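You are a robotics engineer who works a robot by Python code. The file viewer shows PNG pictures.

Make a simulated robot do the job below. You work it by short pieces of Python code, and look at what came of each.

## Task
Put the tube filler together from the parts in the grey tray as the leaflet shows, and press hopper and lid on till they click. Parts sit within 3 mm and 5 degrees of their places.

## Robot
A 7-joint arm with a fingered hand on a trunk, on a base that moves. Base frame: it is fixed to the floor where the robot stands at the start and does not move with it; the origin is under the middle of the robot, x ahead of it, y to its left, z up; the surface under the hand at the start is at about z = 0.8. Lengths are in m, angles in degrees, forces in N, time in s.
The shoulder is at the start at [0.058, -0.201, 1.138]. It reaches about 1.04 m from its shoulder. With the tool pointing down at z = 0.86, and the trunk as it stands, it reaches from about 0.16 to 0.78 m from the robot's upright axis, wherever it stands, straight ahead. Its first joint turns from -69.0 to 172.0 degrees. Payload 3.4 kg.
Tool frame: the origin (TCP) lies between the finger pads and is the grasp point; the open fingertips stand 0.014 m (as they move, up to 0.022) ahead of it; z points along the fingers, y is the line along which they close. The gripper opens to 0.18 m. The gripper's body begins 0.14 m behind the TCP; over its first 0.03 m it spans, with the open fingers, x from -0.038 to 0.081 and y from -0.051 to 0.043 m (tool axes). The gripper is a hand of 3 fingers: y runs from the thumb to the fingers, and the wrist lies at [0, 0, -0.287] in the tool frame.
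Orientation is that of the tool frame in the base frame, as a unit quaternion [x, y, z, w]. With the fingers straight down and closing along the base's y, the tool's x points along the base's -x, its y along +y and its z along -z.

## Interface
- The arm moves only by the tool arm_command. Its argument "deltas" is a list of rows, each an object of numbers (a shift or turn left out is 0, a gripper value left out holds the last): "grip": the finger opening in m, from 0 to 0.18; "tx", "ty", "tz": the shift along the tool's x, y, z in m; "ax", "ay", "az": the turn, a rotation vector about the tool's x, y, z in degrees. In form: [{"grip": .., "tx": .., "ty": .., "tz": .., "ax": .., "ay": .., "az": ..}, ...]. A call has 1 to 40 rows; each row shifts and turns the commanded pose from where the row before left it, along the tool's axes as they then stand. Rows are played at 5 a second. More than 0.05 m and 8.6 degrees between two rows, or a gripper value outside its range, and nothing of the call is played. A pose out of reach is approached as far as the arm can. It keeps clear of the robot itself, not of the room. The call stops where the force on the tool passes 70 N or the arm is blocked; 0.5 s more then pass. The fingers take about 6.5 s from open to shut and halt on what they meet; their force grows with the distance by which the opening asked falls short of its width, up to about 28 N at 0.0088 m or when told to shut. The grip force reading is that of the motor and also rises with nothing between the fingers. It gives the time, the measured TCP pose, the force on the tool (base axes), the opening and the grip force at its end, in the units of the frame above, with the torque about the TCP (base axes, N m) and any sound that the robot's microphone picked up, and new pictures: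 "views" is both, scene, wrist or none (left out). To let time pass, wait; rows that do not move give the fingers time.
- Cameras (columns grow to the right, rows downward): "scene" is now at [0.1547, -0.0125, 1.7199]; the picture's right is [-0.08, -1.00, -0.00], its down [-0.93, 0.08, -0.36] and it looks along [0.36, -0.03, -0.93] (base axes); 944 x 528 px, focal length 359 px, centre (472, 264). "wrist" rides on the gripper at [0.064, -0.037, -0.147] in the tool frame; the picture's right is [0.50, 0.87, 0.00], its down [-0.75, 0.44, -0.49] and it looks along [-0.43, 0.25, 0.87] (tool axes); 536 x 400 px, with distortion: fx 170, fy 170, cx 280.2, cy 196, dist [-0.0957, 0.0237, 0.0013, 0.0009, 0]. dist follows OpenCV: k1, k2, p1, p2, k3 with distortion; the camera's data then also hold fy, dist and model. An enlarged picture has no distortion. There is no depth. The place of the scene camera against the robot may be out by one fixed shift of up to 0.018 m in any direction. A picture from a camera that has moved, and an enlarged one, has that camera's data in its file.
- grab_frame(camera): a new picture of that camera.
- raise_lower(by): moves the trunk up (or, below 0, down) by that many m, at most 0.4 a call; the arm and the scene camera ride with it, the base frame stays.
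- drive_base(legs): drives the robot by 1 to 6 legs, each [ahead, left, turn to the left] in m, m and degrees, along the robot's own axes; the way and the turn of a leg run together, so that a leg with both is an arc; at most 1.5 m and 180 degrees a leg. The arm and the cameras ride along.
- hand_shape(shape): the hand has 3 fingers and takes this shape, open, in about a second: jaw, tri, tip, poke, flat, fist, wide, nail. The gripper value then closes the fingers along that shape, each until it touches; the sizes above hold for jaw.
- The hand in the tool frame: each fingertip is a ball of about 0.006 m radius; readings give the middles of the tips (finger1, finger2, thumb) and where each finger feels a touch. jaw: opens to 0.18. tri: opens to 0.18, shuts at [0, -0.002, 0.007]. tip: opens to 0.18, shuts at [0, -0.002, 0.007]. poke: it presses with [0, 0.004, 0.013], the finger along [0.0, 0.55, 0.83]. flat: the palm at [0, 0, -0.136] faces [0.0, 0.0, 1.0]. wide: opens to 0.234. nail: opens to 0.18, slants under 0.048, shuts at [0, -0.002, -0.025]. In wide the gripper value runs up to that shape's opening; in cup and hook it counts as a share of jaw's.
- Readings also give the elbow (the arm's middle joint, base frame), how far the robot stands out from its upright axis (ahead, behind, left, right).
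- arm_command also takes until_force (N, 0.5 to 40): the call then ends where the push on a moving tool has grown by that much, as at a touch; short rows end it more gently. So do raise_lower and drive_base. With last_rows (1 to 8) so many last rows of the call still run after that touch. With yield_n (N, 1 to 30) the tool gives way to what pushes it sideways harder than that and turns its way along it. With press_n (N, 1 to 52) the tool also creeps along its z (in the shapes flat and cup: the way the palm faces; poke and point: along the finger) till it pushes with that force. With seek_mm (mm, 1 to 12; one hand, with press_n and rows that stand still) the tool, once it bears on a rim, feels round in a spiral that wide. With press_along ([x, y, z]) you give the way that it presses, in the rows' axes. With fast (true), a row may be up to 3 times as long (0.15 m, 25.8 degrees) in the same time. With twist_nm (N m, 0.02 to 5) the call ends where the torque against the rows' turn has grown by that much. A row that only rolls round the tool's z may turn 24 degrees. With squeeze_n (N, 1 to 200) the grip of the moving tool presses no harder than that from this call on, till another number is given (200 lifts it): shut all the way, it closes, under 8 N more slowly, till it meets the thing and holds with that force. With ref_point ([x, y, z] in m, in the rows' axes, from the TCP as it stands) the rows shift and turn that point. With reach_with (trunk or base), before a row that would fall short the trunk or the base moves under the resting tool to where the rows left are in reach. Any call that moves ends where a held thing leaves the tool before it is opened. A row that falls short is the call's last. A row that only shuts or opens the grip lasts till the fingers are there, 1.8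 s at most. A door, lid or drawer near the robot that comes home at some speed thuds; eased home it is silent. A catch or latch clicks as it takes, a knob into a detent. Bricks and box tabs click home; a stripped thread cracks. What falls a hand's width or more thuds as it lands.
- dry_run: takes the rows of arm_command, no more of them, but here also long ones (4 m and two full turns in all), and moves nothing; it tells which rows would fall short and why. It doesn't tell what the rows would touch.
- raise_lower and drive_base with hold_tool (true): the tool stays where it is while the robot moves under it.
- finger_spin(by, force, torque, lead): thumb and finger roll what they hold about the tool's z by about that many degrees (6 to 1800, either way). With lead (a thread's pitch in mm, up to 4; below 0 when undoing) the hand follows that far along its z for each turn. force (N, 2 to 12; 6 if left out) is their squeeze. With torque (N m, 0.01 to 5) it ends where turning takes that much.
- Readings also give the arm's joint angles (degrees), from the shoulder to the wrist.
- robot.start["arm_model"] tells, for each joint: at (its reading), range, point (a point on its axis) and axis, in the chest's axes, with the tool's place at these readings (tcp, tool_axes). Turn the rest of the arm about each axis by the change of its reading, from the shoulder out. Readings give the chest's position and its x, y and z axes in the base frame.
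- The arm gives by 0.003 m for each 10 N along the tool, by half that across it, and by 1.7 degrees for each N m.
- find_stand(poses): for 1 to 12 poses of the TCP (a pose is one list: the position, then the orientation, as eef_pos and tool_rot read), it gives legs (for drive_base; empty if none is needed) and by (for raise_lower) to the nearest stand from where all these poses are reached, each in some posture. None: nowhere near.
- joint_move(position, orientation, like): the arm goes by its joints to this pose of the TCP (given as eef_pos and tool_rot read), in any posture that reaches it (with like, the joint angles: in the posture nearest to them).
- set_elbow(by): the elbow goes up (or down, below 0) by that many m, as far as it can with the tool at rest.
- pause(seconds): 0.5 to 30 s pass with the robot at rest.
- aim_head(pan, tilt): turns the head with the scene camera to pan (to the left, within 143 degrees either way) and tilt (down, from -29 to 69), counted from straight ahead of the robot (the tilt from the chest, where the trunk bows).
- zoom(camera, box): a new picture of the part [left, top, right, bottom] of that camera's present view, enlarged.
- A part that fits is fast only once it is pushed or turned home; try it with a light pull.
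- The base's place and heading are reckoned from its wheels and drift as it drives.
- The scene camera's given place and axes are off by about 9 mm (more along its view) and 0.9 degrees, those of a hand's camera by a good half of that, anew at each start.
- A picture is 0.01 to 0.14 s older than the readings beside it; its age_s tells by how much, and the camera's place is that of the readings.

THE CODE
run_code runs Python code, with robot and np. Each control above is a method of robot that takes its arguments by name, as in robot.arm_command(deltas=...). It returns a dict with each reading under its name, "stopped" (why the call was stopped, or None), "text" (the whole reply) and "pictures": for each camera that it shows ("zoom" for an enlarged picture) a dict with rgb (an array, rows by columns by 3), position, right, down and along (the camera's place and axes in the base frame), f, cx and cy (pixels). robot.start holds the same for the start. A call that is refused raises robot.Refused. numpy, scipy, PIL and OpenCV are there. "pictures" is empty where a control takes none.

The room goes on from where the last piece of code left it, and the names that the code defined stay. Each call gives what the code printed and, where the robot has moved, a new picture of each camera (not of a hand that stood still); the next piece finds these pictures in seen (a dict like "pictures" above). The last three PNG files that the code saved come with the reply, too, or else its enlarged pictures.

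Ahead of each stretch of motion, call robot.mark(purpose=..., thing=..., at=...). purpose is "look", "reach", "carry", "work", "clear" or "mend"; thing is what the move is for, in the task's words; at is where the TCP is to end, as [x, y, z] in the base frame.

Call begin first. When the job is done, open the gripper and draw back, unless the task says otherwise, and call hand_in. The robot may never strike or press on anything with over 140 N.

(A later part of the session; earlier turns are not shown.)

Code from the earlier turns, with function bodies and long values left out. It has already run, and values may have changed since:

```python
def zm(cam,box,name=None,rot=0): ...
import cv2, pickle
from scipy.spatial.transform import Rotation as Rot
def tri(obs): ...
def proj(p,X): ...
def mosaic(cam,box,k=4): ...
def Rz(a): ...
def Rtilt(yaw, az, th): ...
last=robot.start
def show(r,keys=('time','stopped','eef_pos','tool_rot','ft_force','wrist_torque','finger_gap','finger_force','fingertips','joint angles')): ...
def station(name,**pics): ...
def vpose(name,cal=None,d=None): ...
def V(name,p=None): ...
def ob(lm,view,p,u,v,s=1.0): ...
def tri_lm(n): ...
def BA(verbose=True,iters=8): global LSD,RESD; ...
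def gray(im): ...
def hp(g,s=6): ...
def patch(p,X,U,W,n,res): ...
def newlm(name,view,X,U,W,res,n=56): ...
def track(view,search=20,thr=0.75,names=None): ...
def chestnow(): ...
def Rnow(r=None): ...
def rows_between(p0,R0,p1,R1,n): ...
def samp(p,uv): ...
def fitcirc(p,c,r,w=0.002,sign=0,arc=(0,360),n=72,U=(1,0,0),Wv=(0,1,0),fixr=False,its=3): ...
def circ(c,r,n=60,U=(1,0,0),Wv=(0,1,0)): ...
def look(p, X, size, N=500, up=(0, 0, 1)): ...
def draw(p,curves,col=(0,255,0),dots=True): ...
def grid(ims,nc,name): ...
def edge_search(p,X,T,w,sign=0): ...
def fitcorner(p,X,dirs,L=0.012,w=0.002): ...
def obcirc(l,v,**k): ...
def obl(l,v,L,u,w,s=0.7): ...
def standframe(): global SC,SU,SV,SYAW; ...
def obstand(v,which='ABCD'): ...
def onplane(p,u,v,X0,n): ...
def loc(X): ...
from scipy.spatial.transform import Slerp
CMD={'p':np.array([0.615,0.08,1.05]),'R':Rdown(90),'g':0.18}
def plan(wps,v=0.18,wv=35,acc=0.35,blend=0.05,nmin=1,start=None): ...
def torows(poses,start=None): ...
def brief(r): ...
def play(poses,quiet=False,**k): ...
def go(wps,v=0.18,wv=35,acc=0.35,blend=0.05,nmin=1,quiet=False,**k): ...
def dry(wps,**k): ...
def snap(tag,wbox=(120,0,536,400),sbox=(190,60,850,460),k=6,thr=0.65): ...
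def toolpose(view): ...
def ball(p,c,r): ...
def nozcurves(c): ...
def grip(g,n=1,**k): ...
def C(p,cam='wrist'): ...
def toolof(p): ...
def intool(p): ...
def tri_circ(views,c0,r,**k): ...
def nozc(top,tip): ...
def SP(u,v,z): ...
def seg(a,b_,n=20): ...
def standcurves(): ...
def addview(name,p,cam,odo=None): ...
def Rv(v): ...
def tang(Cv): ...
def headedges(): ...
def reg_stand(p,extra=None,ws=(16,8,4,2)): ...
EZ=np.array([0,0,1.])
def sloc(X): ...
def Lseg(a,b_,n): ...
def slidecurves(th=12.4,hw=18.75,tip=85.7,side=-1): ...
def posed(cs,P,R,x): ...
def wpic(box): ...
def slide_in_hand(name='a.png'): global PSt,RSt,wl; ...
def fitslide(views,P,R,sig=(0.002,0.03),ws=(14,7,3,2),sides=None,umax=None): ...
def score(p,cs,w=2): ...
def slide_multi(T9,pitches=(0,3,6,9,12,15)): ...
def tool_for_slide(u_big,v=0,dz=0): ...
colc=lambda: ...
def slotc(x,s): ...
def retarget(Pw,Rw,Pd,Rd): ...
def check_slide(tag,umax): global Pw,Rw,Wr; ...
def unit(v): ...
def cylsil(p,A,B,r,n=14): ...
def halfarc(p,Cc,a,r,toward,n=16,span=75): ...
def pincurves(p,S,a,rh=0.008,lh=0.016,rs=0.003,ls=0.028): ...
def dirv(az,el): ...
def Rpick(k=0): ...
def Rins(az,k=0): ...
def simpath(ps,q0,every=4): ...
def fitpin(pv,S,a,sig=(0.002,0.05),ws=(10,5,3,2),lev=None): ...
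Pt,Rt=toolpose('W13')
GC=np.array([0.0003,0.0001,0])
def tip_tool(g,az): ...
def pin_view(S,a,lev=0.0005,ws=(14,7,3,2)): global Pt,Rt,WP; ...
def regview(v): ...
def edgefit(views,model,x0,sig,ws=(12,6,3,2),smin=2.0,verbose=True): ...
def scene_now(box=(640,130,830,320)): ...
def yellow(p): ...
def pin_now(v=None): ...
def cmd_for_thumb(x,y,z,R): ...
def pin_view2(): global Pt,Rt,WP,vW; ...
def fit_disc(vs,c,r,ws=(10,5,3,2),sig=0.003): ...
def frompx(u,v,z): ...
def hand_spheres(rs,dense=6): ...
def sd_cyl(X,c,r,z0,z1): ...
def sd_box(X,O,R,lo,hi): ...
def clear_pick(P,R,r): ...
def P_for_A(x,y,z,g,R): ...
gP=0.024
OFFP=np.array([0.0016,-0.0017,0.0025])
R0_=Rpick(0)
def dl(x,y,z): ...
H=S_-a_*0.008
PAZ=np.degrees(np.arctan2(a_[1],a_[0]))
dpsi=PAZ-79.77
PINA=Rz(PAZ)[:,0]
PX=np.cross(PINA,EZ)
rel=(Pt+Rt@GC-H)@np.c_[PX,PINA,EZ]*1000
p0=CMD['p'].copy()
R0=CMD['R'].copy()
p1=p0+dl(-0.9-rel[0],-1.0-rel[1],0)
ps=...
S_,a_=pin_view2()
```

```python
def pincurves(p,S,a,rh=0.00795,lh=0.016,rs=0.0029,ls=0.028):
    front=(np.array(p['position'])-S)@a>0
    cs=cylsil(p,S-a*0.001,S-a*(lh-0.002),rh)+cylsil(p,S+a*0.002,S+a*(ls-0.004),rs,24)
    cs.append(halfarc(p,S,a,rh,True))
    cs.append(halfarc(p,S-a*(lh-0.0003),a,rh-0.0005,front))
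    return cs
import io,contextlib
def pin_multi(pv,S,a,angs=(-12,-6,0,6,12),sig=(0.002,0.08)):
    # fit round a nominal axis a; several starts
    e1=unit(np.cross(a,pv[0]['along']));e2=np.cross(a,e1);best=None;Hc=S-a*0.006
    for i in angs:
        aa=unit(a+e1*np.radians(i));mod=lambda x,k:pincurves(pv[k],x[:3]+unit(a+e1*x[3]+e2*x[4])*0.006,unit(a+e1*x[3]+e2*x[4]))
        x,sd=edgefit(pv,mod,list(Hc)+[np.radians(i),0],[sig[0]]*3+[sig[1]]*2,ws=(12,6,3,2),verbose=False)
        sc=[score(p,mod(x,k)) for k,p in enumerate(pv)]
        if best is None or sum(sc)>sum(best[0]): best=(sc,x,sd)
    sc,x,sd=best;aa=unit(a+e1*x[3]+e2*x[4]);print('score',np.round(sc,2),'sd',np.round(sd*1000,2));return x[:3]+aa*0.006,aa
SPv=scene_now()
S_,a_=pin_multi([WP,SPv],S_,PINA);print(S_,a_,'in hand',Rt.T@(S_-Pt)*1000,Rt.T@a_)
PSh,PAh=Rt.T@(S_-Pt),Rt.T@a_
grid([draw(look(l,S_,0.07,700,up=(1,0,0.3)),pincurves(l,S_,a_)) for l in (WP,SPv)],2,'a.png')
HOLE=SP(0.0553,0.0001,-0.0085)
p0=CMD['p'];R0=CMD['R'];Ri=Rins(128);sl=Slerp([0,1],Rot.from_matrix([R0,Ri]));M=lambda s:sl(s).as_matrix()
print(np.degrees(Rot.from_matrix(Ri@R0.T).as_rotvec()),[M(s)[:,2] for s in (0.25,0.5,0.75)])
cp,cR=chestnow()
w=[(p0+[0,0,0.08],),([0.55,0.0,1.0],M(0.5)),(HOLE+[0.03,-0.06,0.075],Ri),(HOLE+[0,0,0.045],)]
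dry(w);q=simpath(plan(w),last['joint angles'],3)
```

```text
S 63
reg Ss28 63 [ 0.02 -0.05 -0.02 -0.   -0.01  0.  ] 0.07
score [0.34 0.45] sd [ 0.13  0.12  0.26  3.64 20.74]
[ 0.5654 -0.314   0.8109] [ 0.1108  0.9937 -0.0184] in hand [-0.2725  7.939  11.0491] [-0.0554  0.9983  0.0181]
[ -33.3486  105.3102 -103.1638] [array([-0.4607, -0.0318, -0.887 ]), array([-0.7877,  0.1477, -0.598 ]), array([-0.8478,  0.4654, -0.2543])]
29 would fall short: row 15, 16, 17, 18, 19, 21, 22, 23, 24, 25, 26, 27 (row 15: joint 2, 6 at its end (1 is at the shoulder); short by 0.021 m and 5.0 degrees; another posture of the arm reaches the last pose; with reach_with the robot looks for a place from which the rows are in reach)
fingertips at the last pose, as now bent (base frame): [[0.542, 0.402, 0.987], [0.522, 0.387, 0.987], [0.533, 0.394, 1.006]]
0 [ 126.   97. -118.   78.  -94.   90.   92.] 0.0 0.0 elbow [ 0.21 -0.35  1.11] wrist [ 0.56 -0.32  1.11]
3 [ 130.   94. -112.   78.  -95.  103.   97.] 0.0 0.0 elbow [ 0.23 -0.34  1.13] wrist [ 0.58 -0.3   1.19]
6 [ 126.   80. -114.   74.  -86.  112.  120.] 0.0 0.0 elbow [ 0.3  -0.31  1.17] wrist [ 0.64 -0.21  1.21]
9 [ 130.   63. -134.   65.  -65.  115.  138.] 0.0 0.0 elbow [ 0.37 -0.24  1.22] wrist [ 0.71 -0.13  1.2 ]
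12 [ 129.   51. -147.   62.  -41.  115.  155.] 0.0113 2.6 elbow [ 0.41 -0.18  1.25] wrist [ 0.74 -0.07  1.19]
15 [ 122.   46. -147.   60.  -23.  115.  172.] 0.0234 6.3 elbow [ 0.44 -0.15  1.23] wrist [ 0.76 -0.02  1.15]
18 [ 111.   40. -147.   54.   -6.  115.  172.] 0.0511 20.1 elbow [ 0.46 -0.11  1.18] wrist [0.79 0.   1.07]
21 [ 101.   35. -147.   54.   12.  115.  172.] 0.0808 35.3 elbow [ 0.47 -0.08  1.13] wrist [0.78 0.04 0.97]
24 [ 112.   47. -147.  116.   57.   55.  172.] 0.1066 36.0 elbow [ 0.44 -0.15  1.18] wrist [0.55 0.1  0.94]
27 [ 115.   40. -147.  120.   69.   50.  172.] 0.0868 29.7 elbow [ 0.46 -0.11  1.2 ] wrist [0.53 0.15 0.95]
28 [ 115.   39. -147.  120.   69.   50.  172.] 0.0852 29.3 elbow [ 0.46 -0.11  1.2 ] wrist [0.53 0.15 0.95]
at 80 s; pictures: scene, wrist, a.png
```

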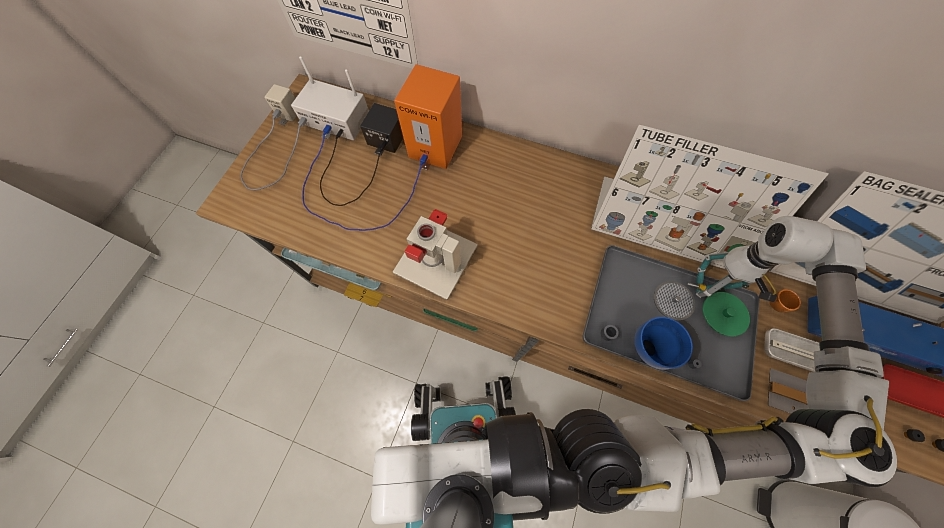

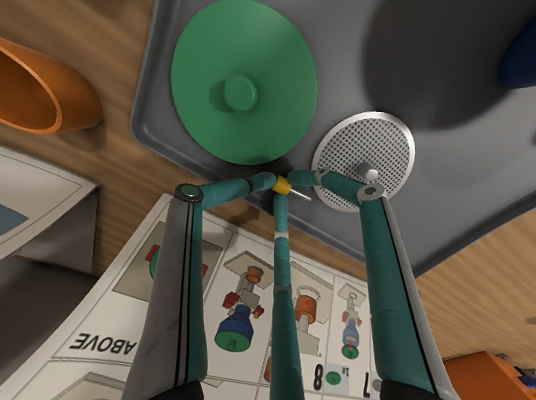

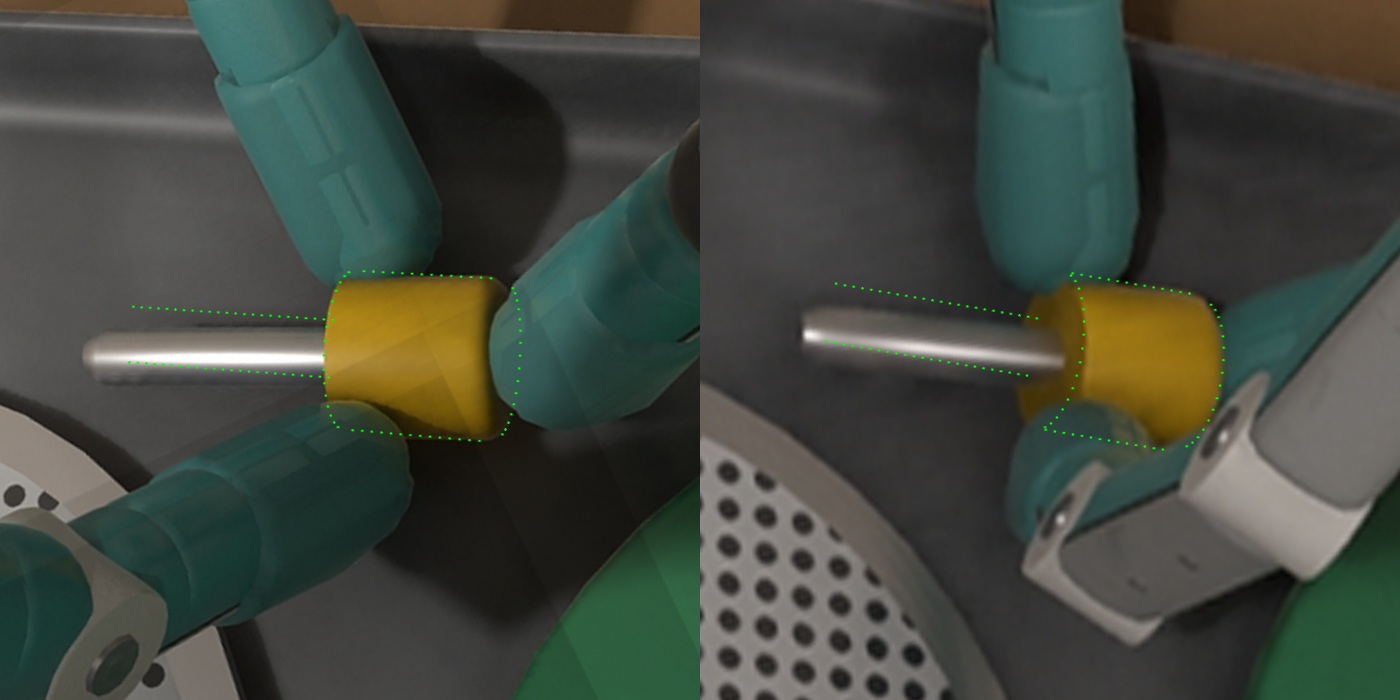

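```python
Lw=look(WP,S_,0.07,700,up=(1,0,0.3));Ls=look(SPv,S_,0.07,700,up=(1,0,0.3))
tp,e=tri([(Lw,83,357),(Ls,99,332)]);print(tp,e)
def pin_fit2(pv,tip,a,ws=(4,3,2)):
    e1=unit(np.cross(a,pv[0]['along']));e2=np.cross(a,e1);A=lambda x:unit(a+e1*x[3]+e2*x[4])
    x=list(tip)+[0,0]
    head=lambda x,k:[c for j,c in enumerate(pincurves(pv[k],x[:3]-A(x)*0.028,A(x))) if j not in(2,3)]
    x,sd=edgefit(pv,head,x,[0.0003]*3+[0.1]*2,ws=(14,7,3),verbose=False)
    mod=lambda x,k:pincurves(pv[k],x[:3]-A(x)*0.028,A(x))
    x,sd=edgefit(pv,mod,x,[0.0003]*3+[0.05]*2,ws=(2.5,2),smin=1.0)
    return x[:3]-A(x)*0.028,A(x)
S_,a_=pin_fit2([WP,SPv],tp,unit(tp-(S_-a_*0.008)));print(S_,a_,'in hand',Rt.T@(S_-Pt)*1000,Rt.T@a_)
PSh,PAh=Rt.T@(S_-Pt),Rt.T@a_
grid([draw(l,pincurves(l,S_,a_)) for l in (Lw,Ls)],2,'a.png')
def body_spheres():
    Cs=[[0.025*np.cos(a),0.025*np.sin(a),z] for a in np.radians(np.arange(0,360,30)) for z in(-0.156,-0.18)];Rr=[0.022]*len(Cs)
    Cs+=[[0.07,-0.04,-0.16],[0.055,-0.032,-0.185]];Rr+=[0.024,0.02]
    Cs+=[[0,0,z] for z in(-0.21,-0.24)]+[[0,0,-0.287]];Rr+=[0.042,0.05,0.065]
    return np.array(Cs),np.array(Rr)
def stand_sd(X,hopper=False):
    R=Rz(SYAW);m=1e-3
    o={'head':sd_box(X,SC,R,[-.035,-.035,-.043],[.035,.035,0]),'collar':sd_cyl(X,SC,0.021,SC[2],SC[2]+.0102),'column':sd_box(X,SC,R,[-.018,-.080,-.144],[.018,-.050,0]),'bridge':sd_box(X,SC,R,[-.018,-.05,-.043],[.018,-.035,0]),
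       'slide':sd_box(X,SC,R,[-.047,-.019,-.021],[.074,.019,-.0084]),'handle':sd_box(X,SC,R,[-.0695,-.019,-.021],[-.047,.019,.0145]),'plate':sd_box(X,SC,R,[-.09,-.095,-.156],[.09,.075,-.1435]),'nozzle':sd_cyl(X,SC,0.012,SC[2]-0.0885,SC[2]-0.04),'table':X[:,2]-0.7997}
    return o
def clear_stand(P,R,rs):
    Cs,Rr,ID=hand_spheres(rs);Cb,Rb=body_spheres();X=P+np.vstack([Cs,Cb])@R.T;Rr=np.r_[Rr,Rb]
    return {k:round(float((v-Rr).min())*1000,1) for k,v in stand_sd(X).items()}
def align(a,b):
    c=np.cross(a,b);return Rot.from_rotvec(c/max(np.linalg.norm(c),1e-12)*np.arctan2(np.linalg.norm(c),a@b)).as_matrix()
def tool_for_pin(az,depth):
    R=Rins(az);R=align(R@PAh,-EZ)@R;return HOLE+EZ*(0.028-depth)-R@PSh,R
for az in (110,120,128,136):
    for d in (0.014,0.02): print(az,d,clear_stand(*tool_for_pin(az,d),[0.0135,0.0135,0.0128]))
```

```text
[ 0.5652 -0.2856  0.8117] [0.0, 0.0]
edgefit n [65, 58] med 0.44 inl 0.89 sd [0.12 0.08 0.25 3.08 9.3 ]
[ 0.5645 -0.3136  0.8111] [0.0248 0.9995 0.0173] in hand [ 0.657   8.2713 10.8181] [ 0.031   0.9994 -0.0171]
110 0.014 {'head': -0.3, 'collar': 16.3, 'column': 16.6, 'bridge': 15.7, 'slide': 2.5, 'handle': 81.6, 'plate': 120.1, 'nozzle': 46.8, 'table': 99.6}
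110 0.02 {'head': -0.4, 'collar': 16.3, 'column': 16.6, 'bridge': 15.7, 'slide': -2.8, 'handle': 81.6, 'plate': 114.1, 'nozzle': 42.4, 'table': 93.6}
120 0.014 {'head': 3.7, 'collar': 18.0, 'column': 23.8, 'bridge': 22.7, 'slide': 2.2, 'handle': 85.1, 'plate': 120.1, 'nozzle': 49.7, 'table': 99.6}
120 0.02 {'head': 3.1, 'collar': 18.0, 'column': 23.8, 'bridge': 22.7, 'slide': -3.4, 'handle': 85.1, 'plate': 114.1, 'nozzle': 45.3, 'table': 93.6}
128 0.014 {'head': 6.1, 'collar': 19.6, 'column': 30.1, 'bridge': 25.6, 'slide': 1.6, 'handle': 86.5, 'plate': 120.1, 'nozzle': 51.4, 'table': 99.6}
128 0.02 {'head': 4.5, 'collar': 19.6, 'column': 30.1, 'bridge': 25.6, 'slide': -3.9, 'handle': 86.5, 'plate': 114.1, 'nozzle': 46.8, 'table': 93.6}
136 0.014 {'head': 7.5, 'collar': 21.4, 'column': 35.3, 'bridge': 28.9, 'slide': 1.0, 'handle': 88.0, 'plate': 120.3, 'nozzle': 52.5, 'table': 99.6}
136 0.02 {'head': 6.0, 'collar': 21.4, 'column': 35.3, 'bridge': 28.8, 'slide': -4.3, 'handle': 88.0, 'plate': 114.3, 'nozzle': 48.0, 'table': 93.6}
at 80 s; pictures: a.png
```

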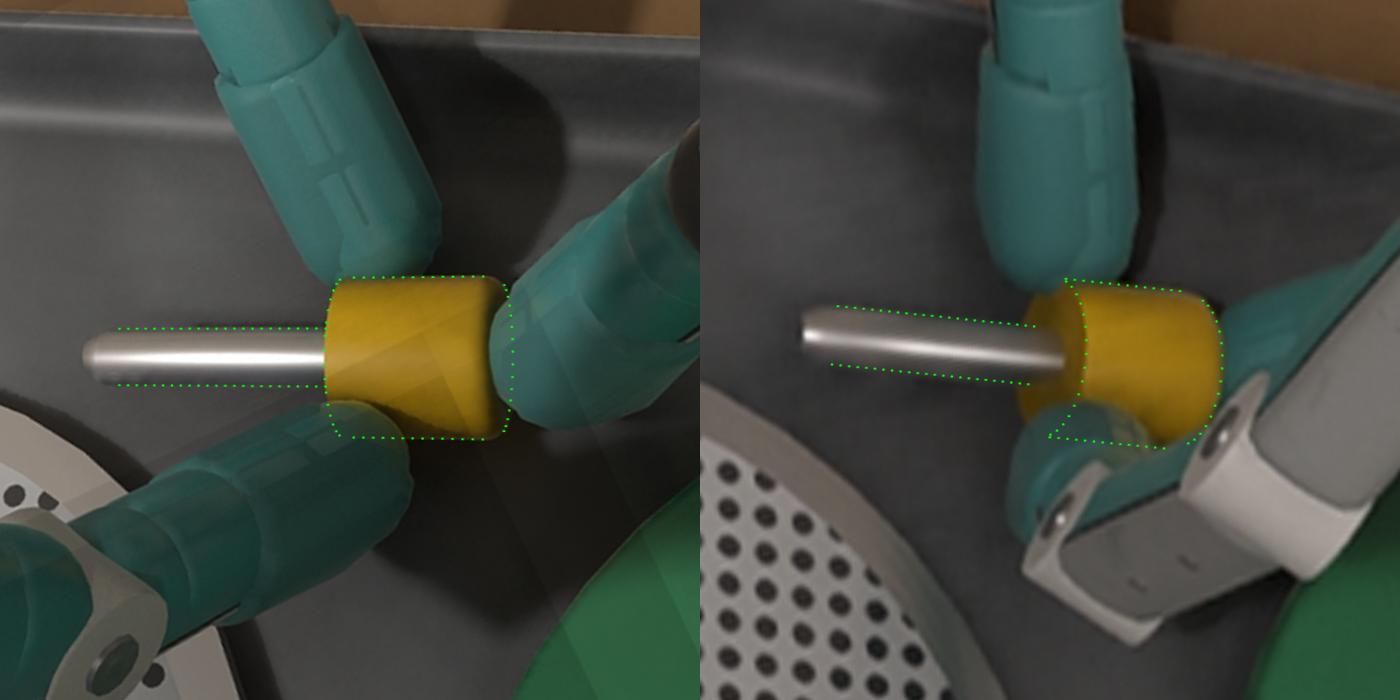

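```python
AZI=122
def pin_path(pstart):
    Ph,Rh=tool_for_pin(AZI,-0.010);w=[]
    psi0=PAZ-90;psi1=AZI+90
    ctrl=np.array([pstart,pstart+[-0.03,0.05,0.17],Ph+[0.03,-0.2,0.06],Ph+[0.008,-0.013,0.012]])
    for s in np.linspace(0,1,9)[1:]:
        p=(1-s)**3*ctrl[0]+3*s*(1-s)**2*ctrl[1]+3*s*s*(1-s)*ctrl[2]+s**3*ctrl[3]
        w.append((p,Rtilt(psi0+(psi1-psi0)*s,85+(AZI-85)*s*s,90*s**1.3) if s<1 else Rh))
    return w+[(Ph,Rh)]
print(np.round(Rtilt(AZI+90,AZI,90)-Rins(AZI),3).max())
p1=CMD['p']+[-0.002,0,0.03]
w=[(p1,)]+pin_path(p1)
dry(w,v=0.2,wv=38);q=simpath(plan(w,v=0.2,wv=38),last['joint angles'],4)
robot.mark(purpose='carry',thing='pin',at=[float(a) for a in tool_for_pin(AZI,0.013)[0]])
r=go([(p1,)],v=0.05,acc=0.1)
za=zm('wrist',[240,155,325,218],'a.png')
Tz=intool(za);grid([draw(Tz,pincurves(Tz,PSh,PAh))],1,'a.png')
```

```text
-0.0
34 every row is in reach
fingertips at the last pose, as now bent (base frame): [[0.548, 0.392, 0.988], [0.527, 0.379, 0.989], [0.54, 0.385, 1.007]]
0 [ 126.   97. -118.   78.  -94.   91.   92.] 0.0 0.0 elbow [ 0.21 -0.35  1.11] wrist [ 0.56 -0.32  1.11]
4 [ 130.   98. -111.   81.  -92.  100.   74.] 0.0 0.0 elbow [ 0.2  -0.35  1.11] wrist [ 0.55 -0.31  1.18]
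8 [ 133.   97. -109.   84.  -83.  103.   52.] 0.0 0.0 elbow [ 0.21 -0.35  1.12] wrist [ 0.55 -0.3   1.22]
12 [ 134.   95. -111.   87.  -70.  100.   32.] 0.0 0.0 elbow [ 0.22 -0.35  1.13] wrist [ 0.55 -0.26  1.24]
16 [ 132.   90. -114.   92.  -56.   90.   11.] 0.0 0.0 elbow [ 0.24 -0.34  1.14] wrist [ 0.56 -0.2   1.24]
20 [ 126.   84. -117.   95.  -41.   76.  -16.] 0.0 0.0 elbow [ 0.28 -0.32  1.16] wrist [ 0.59 -0.14  1.21]
24 [ 113.   73. -115.   96.  -23.   65.  -50.] 0.0 0.0 elbow [ 0.34 -0.28  1.16] wrist [ 0.62 -0.06  1.16]
28 [  96.   59. -106.   90.   -6.   63.  -86.] 0.0 0.0 elbow [ 0.41 -0.21  1.12] wrist [0.67 0.04 1.08]
32 [  83.   44. -100.   78.    3.   71. -111.] 0.0 0.0 elbow [ 0.45 -0.13  1.06] wrist [0.7  0.13 0.99]
33 [  83.   44. -100.   78.    3.   70. -111.] 0.0 0.0 elbow [ 0.45 -0.12  1.06] wrist [0.69 0.14 0.99]
time: 81.5
eef_pos: [0.5619, -0.3212, 0.8515]
tool_rot: [0.028, 1.0, 0.002, -0.002]
ft_force: [-0.1, 0.4, -0.3]
wrist_torque: [0.01, 0.0, -0.04]
finger_gap: 0.0167
finger_force: 3.9
shape: jaw
fingertips: [[0.012, 0.0056, 0.0068], [-0.0122, 0.0059, 0.007], [0.0, -0.0128, 0.006]]
touch: [[0.0067, 0.0057, 0.0081], [-0.0076, 0.0064, 0.0072], [-0.0003, -0.008, 0.0063]]
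joint angles: [127.0, 97.7, -113.4, 79.3, -95.1, 95.2, 93.0]
elbow: [0.2023, -0.3461, 1.1199]
joints allow a turn about the tool's z of: [80.0, -260.0]
stopped None | cmd [ 0.5612 -0.3194  0.85  ] err mm [ 0.7 -1.8  1.5] deg [ 0.11  0.01 -0.13] chest [0.0259, 0.2026, 1.1402]
6.21 times; it has an f, cx and cy of its own
at 81 s; pictures: scene, wrist, a.png
```

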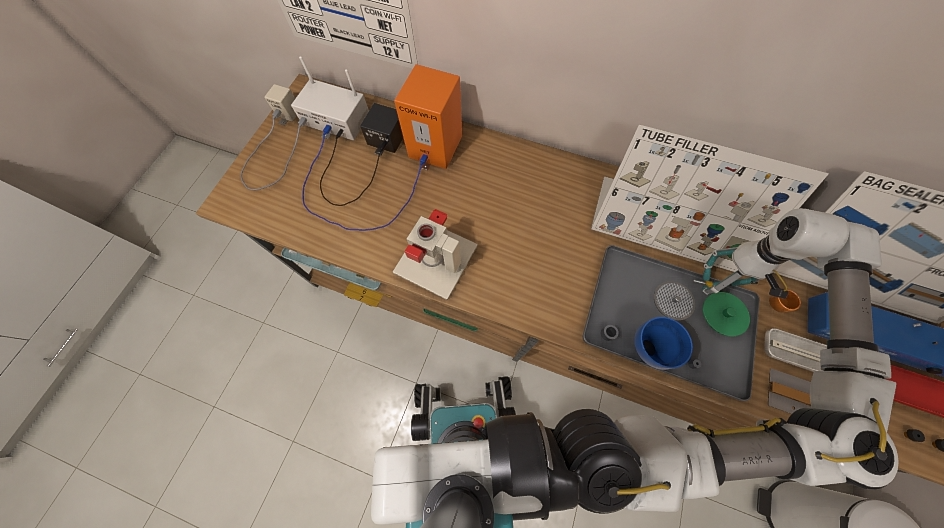

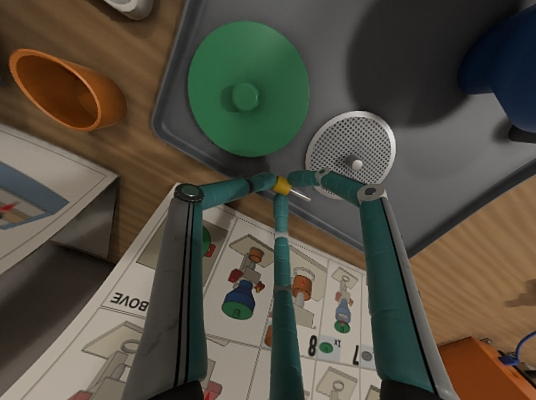

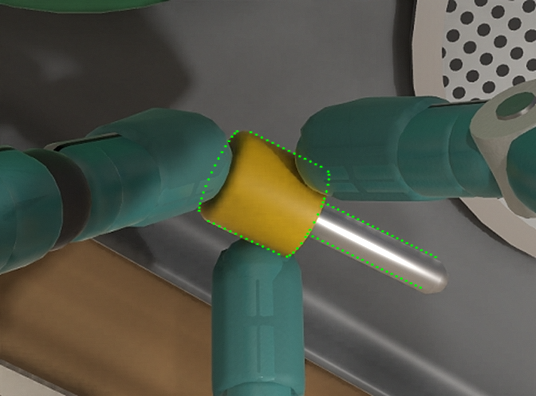

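```python
w=pin_path(CMD['p'])
ps=plan(w,v=0.2,wv=38,acc=0.25);print(len(ps),min(min(clear_stand(p,R,0.0135).values()) for p,R,g in ps))
r=play(ps)
za=zm('wrist',[240,150,350,240],'a.png');zb=zm('scene',[405,185,485,250],'b.png')
```

```text
34 18.5
time: 89.2
eef_pos: [0.542, 0.3813, 0.9946]
tool_rot: [-0.677, -0.183, 0.206, 0.683]
ft_force: [0.3, 0.8, -1.0]
wrist_torque: [-0.02, 0.01, 0.02]
finger_gap: 0.0161
finger_force: 3.5
shape: jaw
fingertips: [[0.012, 0.0056, 0.0068], [-0.012, 0.0064, 0.0071], [0.0002, -0.0126, 0.0069]]
touch: [[0.0072, 0.0074, 0.007], [-0.0083, 0.0074, 0.0078], [-0.0004, -0.008, 0.0071]]
joint angles: [85.8, 44.4, -103.1, 80.0, 4.9, 68.9, -112.6]
elbow: [0.4537, -0.1238, 1.0688]
joints allow a turn about the tool's z of: [300.0, -90.0]
stopped None | cmd [0.5418 0.3811 0.9932] err mm [0.2 0.2 1.4] deg [ 0.06 -0.1  -0.08] chest [0.028, 0.207, 1.1397]
4.30 times; it has an f, cx and cy of its own
8.12 times; it has an f, cx and cy of its own
at 89 s; pictures: scene, wrist, a.png, b.png
```

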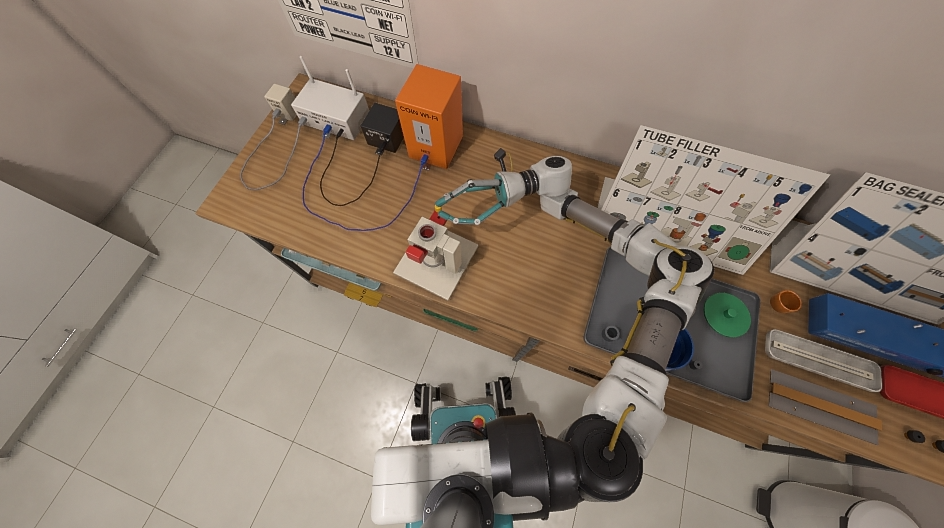

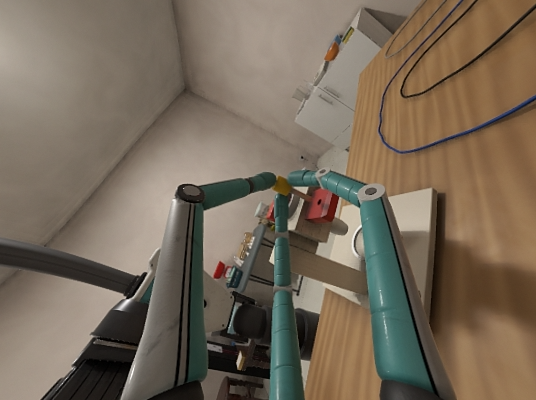

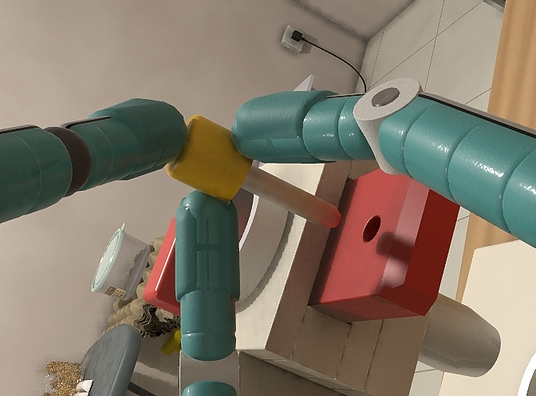

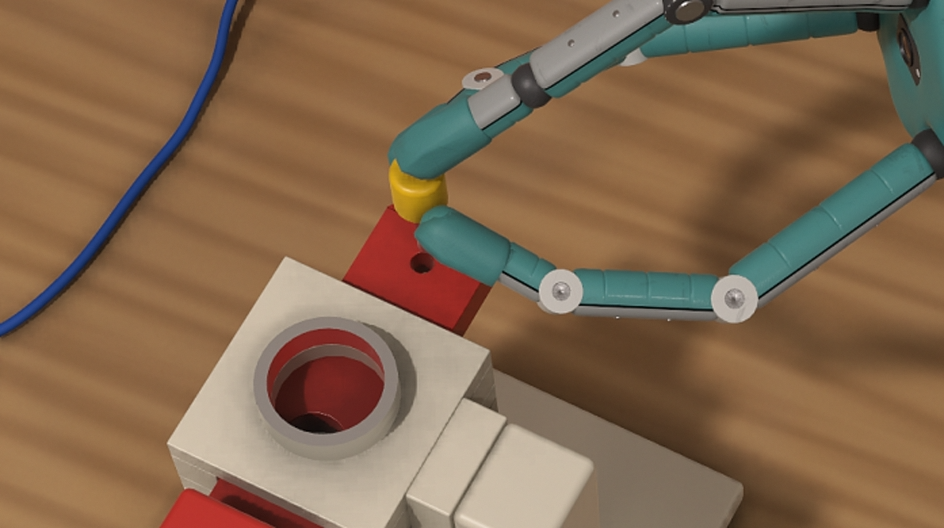

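```python
snap('20',wbox=(230,130,460,340),sbox=(370,120,830,320))
obstand('S20','ABC');obcirc('col','S20');regview('S20')
UB=0.0553-0.0679
def slide_far():
    f=lambda a,b,n:seg(SP(UB+a[0]/1000,0.0001+a[1]/1000,-0.0085+a[2]/1000),SP(UB+b[0]/1000,0.0001+b[1]/1000,-0.0085+b[2]/1000),n)
    return [f((50,-18.8,0),(78,-18.8,0),20),f((50,18.8,0),(78,18.8,0),20),f((50,-18.8,-12.6),(78,-18.8,-12.6),20),f((85.9,-15,-10.4),(85.9,15,-10.4),20),f((85.9,-15,-2.2),(85.9,15,-2.2),20),circ(HOLE,0.0036,30)]
def head_low():
    h=0.0349;return [seg(SP(h,-h,-0.002),SP(h,-h,-0.042),25),seg(SP(h,-h,-0.043),SP(h,-0.015,-0.043),15)]
W20=reg_stand(V('W20'),slide_far()+head_low()+[circ(SP(0,0,0.0102),0.021)],ws=(14,7,3,2))
Pt,Rt=toolpose('W20');Pt=Pt+W20['position']-V('W20')['position'];print('tool',Pt,Pt-CMD['p'])
S0_,a0_=Pt+Rt@PSh,Rt@PAh
Lw=look(W20,HOLE+EZ*0.02,0.09,900);Ls=look(V('S20'),HOLE+EZ*0.025,0.07,900)
grid([draw(l,pincurves(l,S0_,a0_)+slide_far()+headedges()+head_low()) for l in (Lw,Ls)],2,'a.png')
```

```text
W 0
S 64
S20 A [ 0.3 -0. ] 0.02 59.5 | S20 B [ 0.4 -0.1] 0.02 56.3 | S20 C [ 0.3 -0. ] 0.02 49.1 | 
col S20 [ 0.  -0.2  0. ] 17.07 0.02
reg S20 68 [ 0.17  0.26 -0.22  0.02 -0.02  0.  ] 0.12
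edgefit n [169] med 0.6 inl 0.72 sd [0.24 0.14 0.14]
shift mm [-0.65 -1.3  -1.7 ]
tool [0.5421 0.3789 0.9933] [ 0.0003 -0.0022  0.    ]
at 89 s; pictures: a.png
```

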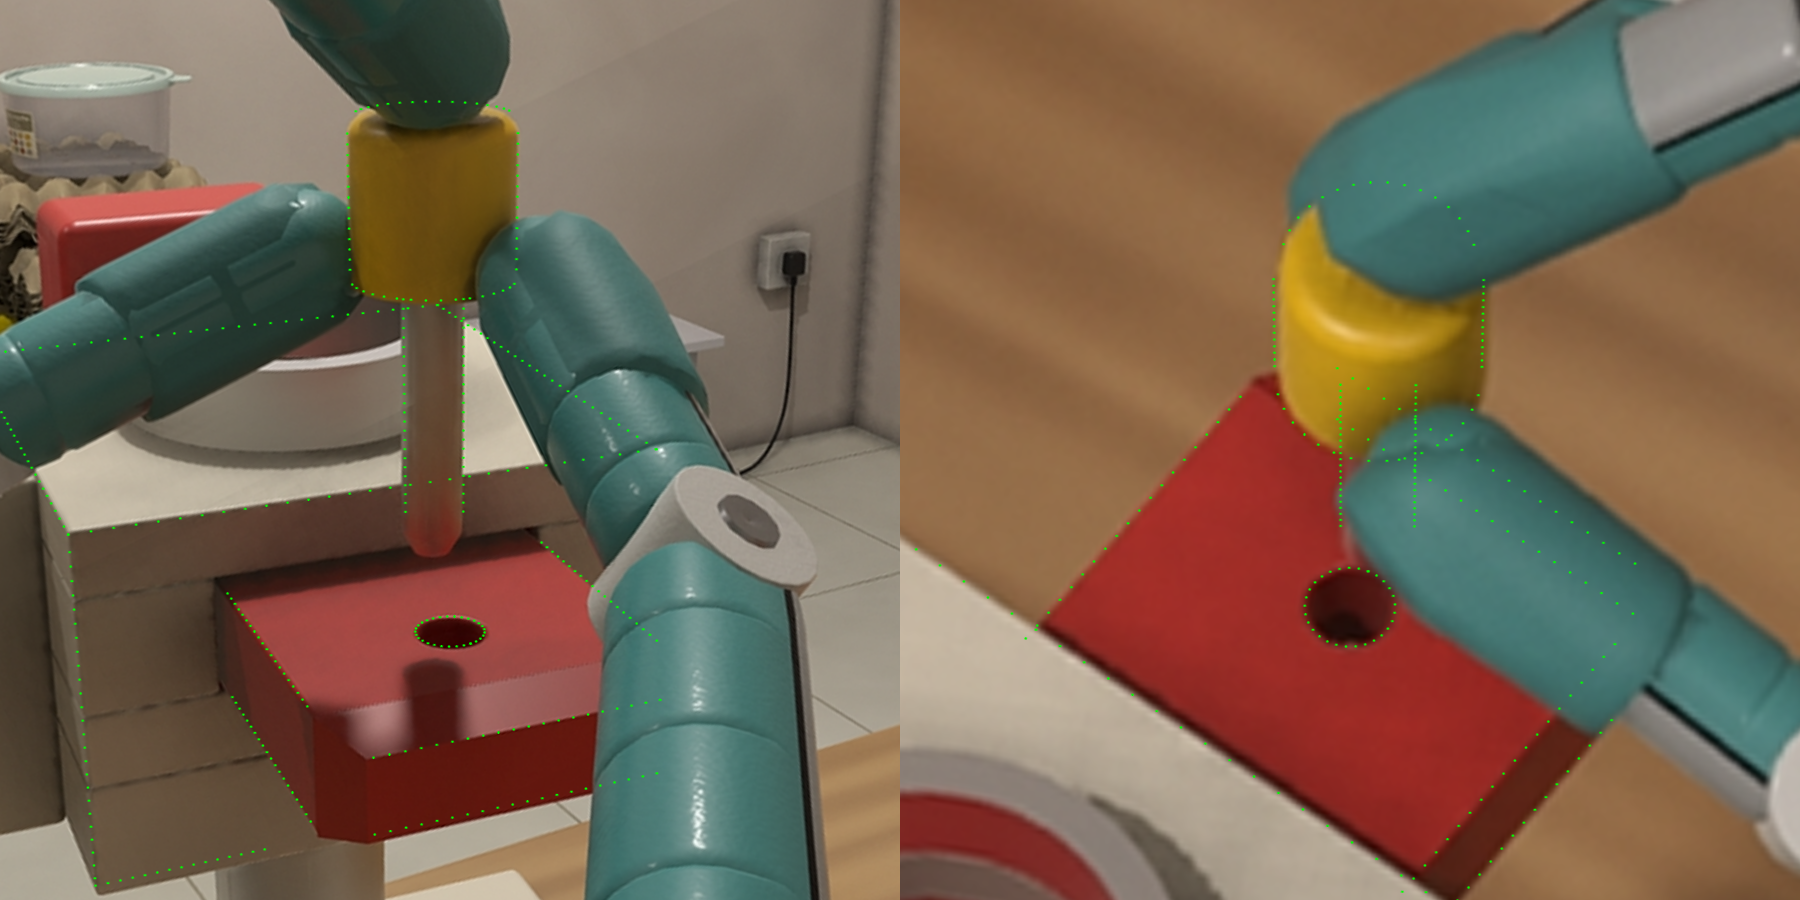

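```python
def pin_fit3(pv,S,a):
    e1=unit(np.cross(a,pv[0]['along']));e2=np.cross(a,e1);A=lambda x:unit(a+e1*x[3]+e2*x[4])
    x,sd=edgefit(pv,lambda x,k:pincurves(pv[k],x[:3],A(x)),list(S)+[0,0],[0.0007]*3+[0.015]*2,ws=(3,2),smin=1.5)
    return x[:3],A(x)
S_,a_=pin_fit3([W20,V('S20')],S0_,a0_);print('shoulder',(S_-HOLE)*1000,'tip',(S_+a_*0.028-HOLE)*1000,a_)
Q=align(a_,-EZ);Sd=HOLE+EZ*0.030
p1=Sd+Q@(CMD['p']-S_);R1=Q@CMD['R']
r=go([(p1,R1)],v=0.015,acc=0.04,until_force=3)
def pin_check():
    global S_,a_,Pt,Rt,Wr,Sx
    W=mosaic('wrist',[240,140,400,280],6);Wc=C(W);Wr=reg_stand(Wc,slide_far()+head_low()+[circ(SP(0,0,0.0102),0.021)],ws=(14,7,3,2))
    Pn,Rn=toolof(W);Pn=Pn+Wr['position']-Wc['position']
    Sx=reg_stand(C(mosaic('scene',[395,185,480,265],6),'scene'),colc()+slide_far(),ws=(6,3,2))
    S_,a_=pin_fit3([Wr,Sx],Pn+Rn@Rt.T@(S_-Pt),Rn@Rt.T@a_);Pt,Rt=Pn,Rn
    print('shoulder',(S_-HOLE)*1000,'tip',(S_+a_*0.028-HOLE)*1000,a_)
    grid([draw(l,pincurves(l,S_,a_)+slide_far()) for l in (look(Wr,HOLE+EZ*0.015,0.07,800),look(Sx,HOLE+EZ*0.02,0.06,800))],2,'a.png')
pin_check()
```

```text
edgefit n [81, 54] med 0.24 inl 0.81 sd [0.09 0.06 0.06 2.92 7.95]
shoulder [ 0.6844 -2.4872 37.7974] tip [ 0.674  -2.5487  9.7974] [-0.0004 -0.0022 -1.    ]
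time: 90.7
eef_pos: [0.5416, 0.3827, 0.9873]
tool_rot: [-0.677, -0.183, 0.206, 0.683]
ft_force: [-0.1, -0.6, -0.3]
wrist_torque: [0.0, 0.02, -0.02]
finger_gap: 0.0159
finger_force: 3.8
shape: jaw
fingertips: [[0.0111, 0.0065, 0.0069], [-0.0126, 0.007, 0.0073], [0.0002, -0.0126, 0.0069]]
touch: [[0.0078, 0.0065, 0.0085], [-0.0077, 0.0072, 0.0082], [0.0003, -0.0072, 0.0075]]
joint angles: [85.0, 44.1, -103.0, 79.7, 4.7, 68.8, -113.2]
elbow: [0.451, -0.1229, 1.0653]
joints allow a turn about the tool's z of: [310.0, -80.0]
stopped None | cmd [0.5411 0.3836 0.9854] err mm [ 0.5 -0.9  1.9] deg [-0.06 -0.08 -0.08] chest [0.028, 0.207, 1.1397]
edgefit n [92] med 0.18 inl 0.79 sd [0.32 0.14 0.15]
shift mm [-1.92  0.73 -2.14]
edgefit n [299] med 0.19 inl 0.98 sd [0.3  0.16 0.64]
shift mm [-0.19  0.11  0.17]
edgefit n [67, 22] med 0.6 inl 0.72 sd [ 0.16  0.11  0.09  4.05 10.15]
shoulder [-1.543   2.1049 29.1301] tip [-1.923   1.776   1.1346] [-0.0136 -0.0117 -0.9998]
at 91 s; pictures: scene, wrist, a.png
```

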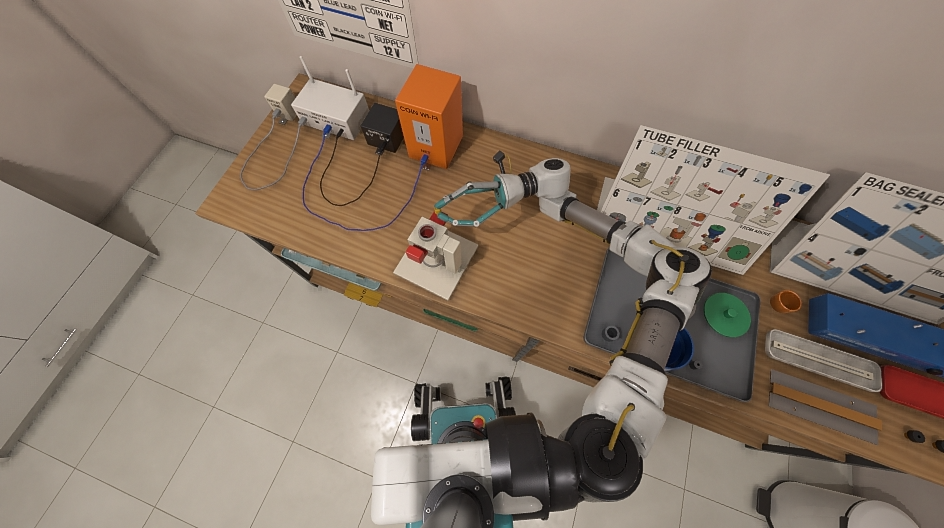

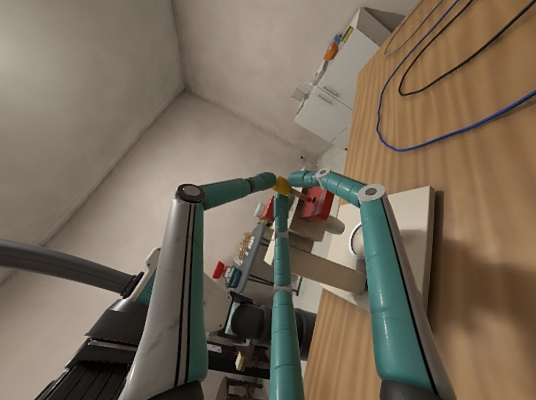

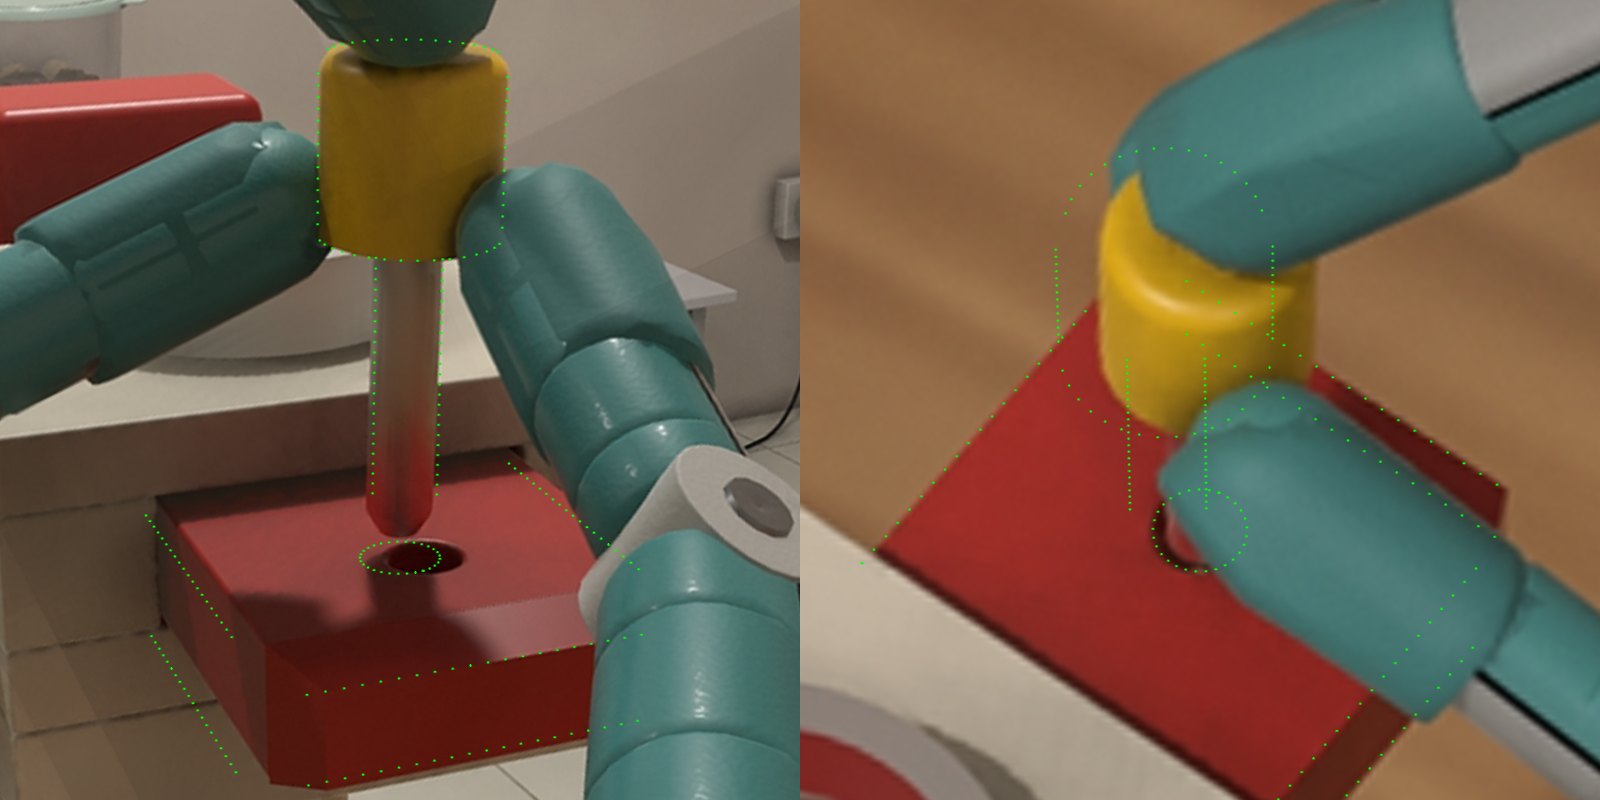

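```python
def reg_search(p,cs,X,rng_=0.004,step=0.0003):
    # coarse search across the line of sight, then a fine fit
    a=unit(X-p['position']);r=unit(np.cross(a,EZ));d=np.cross(a,r);P=np.vstack(cs);T=np.vstack([tang(c) for c in cs])
    im=cv2.GaussianBlur(np.asarray(p['rgb'],np.float32),(0,0),1.2);q=dict(p);q['rgb']=im
    uv=proj(p,P);t=proj(p,P+T*1e-4)-uv;t/=np.linalg.norm(t,axis=1)[:,None];nr=np.c_[-t[:,1],t[:,0]];best=(-1,None)
    g=np.arange(-rng_,rng_+1e-9,step);sh=np.array([r*i+d*j for i in g for j in g])
    UV=np.array([proj(p,P+s) for s in sh]);G=np.linalg.norm(samp(q,UV+nr*1.5)-samp(q,UV-nr*1.5),axis=-1);sc=np.minimum(G,20).mean(1);s=sh[sc.argmax()]
    x,sd=edgefit([p],lambda x,k:[c+x for c in cs],s,[0.001]*3,ws=(3,2,2))
    q=dict(p);q['position']=np.array(p['position'])-x;print('shift mm',np.round(-x*1000,2));return q
Pref,Rref=toolpose('W20');Pref=Pref+W20['position']-V('W20')['position']
Sref,aref=pin_fit3([W20,V('S20')],S0_,a0_);PSh,PAh=Rref.T@(Sref-Pref),Rref.T@aref
def pin_check():
    global S_,a_,Pt,Rt,Wr,Sx,PSh,PAh
    W=mosaic('wrist',[240,140,400,280],6);Wc=C(W);Wr=reg_search(Wc,headedges()+slide_far()+head_low()+[circ(SP(0,0,0.0102),0.021)],HOLE)
    Pt,Rt=toolof(W);Pt=Pt+Wr['position']-Wc['position']
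    Sx=reg_stand(C(mosaic('scene',[395,185,480,265],6),'scene'),colc()+slide_far(),ws=(6,3,2))
    S_,a_=Pt+Rt@PSh,Rt@PAh;best=None;e1=unit(np.cross(a_,Wr['along']))
    for ang in np.radians([-4,-3,-2,-1,0,1,2,3,4]):
        aa=unit(a_+e1*ang)
        with contextlib.redirect_stdout(io.StringIO()): s,aa=pin_fit3([Wr,Sx],S_+(aa-a_)*0.008,aa)
        sc=[score(p,pincurves(p,s,aa)) for p in (Wr,Sx)]
        if best is None or sum(sc)>sum(best[0]): best=(sc,s,aa)
    sc,S_,a_=best;PSh,PAh=Rt.T@(S_-Pt),Rt.T@a_
    print(sc,'tool-cmd',(Pt-CMD['p'])*1000,'shoulder',(S_-HOLE)*1000,'tip',(S_+a_*0.028-HOLE)*1000,a_,'in hand',PSh*1000,PAh)
    grid([draw(l,pincurves(l,S_,a_)+slide_far()) for l in (look(Wr,HOLE+EZ*0.015,0.07,800),look(Sx,HOLE+EZ*0.02,0.06,800))],2,'a.png')
print(PSh*1000,PAh)
pin_check()
```

```text
edgefit n [81, 54] med 0.24 inl 0.81 sd [0.09 0.06 0.06 2.92 7.95]
[ 0.8054  8.4767 10.4078] [ 0.0278  0.9994 -0.0186]
edgefit n [129] med 0.43 inl 0.78 sd [0.29 0.15 0.15]
shift mm [-0.77 -2.53 -1.01]
edgefit n [299] med 0.19 inl 0.98 sd [0.3  0.16 0.64]
shift mm [-0.18  0.12  0.15]
[0.6203703703703703, 0.5370370370370371] tool-cmd [ 0.4084 -3.3245  0.5584] shoulder [-0.7977 -0.9484 30.1768] tip [-1.5002 -1.3693  2.1887] [-0.0251 -0.015  -0.9996] in hand [ 0.173   8.8662 10.9994] [ 0.0021  0.9999 -0.0171]
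at 91 s; pictures: a.png
```

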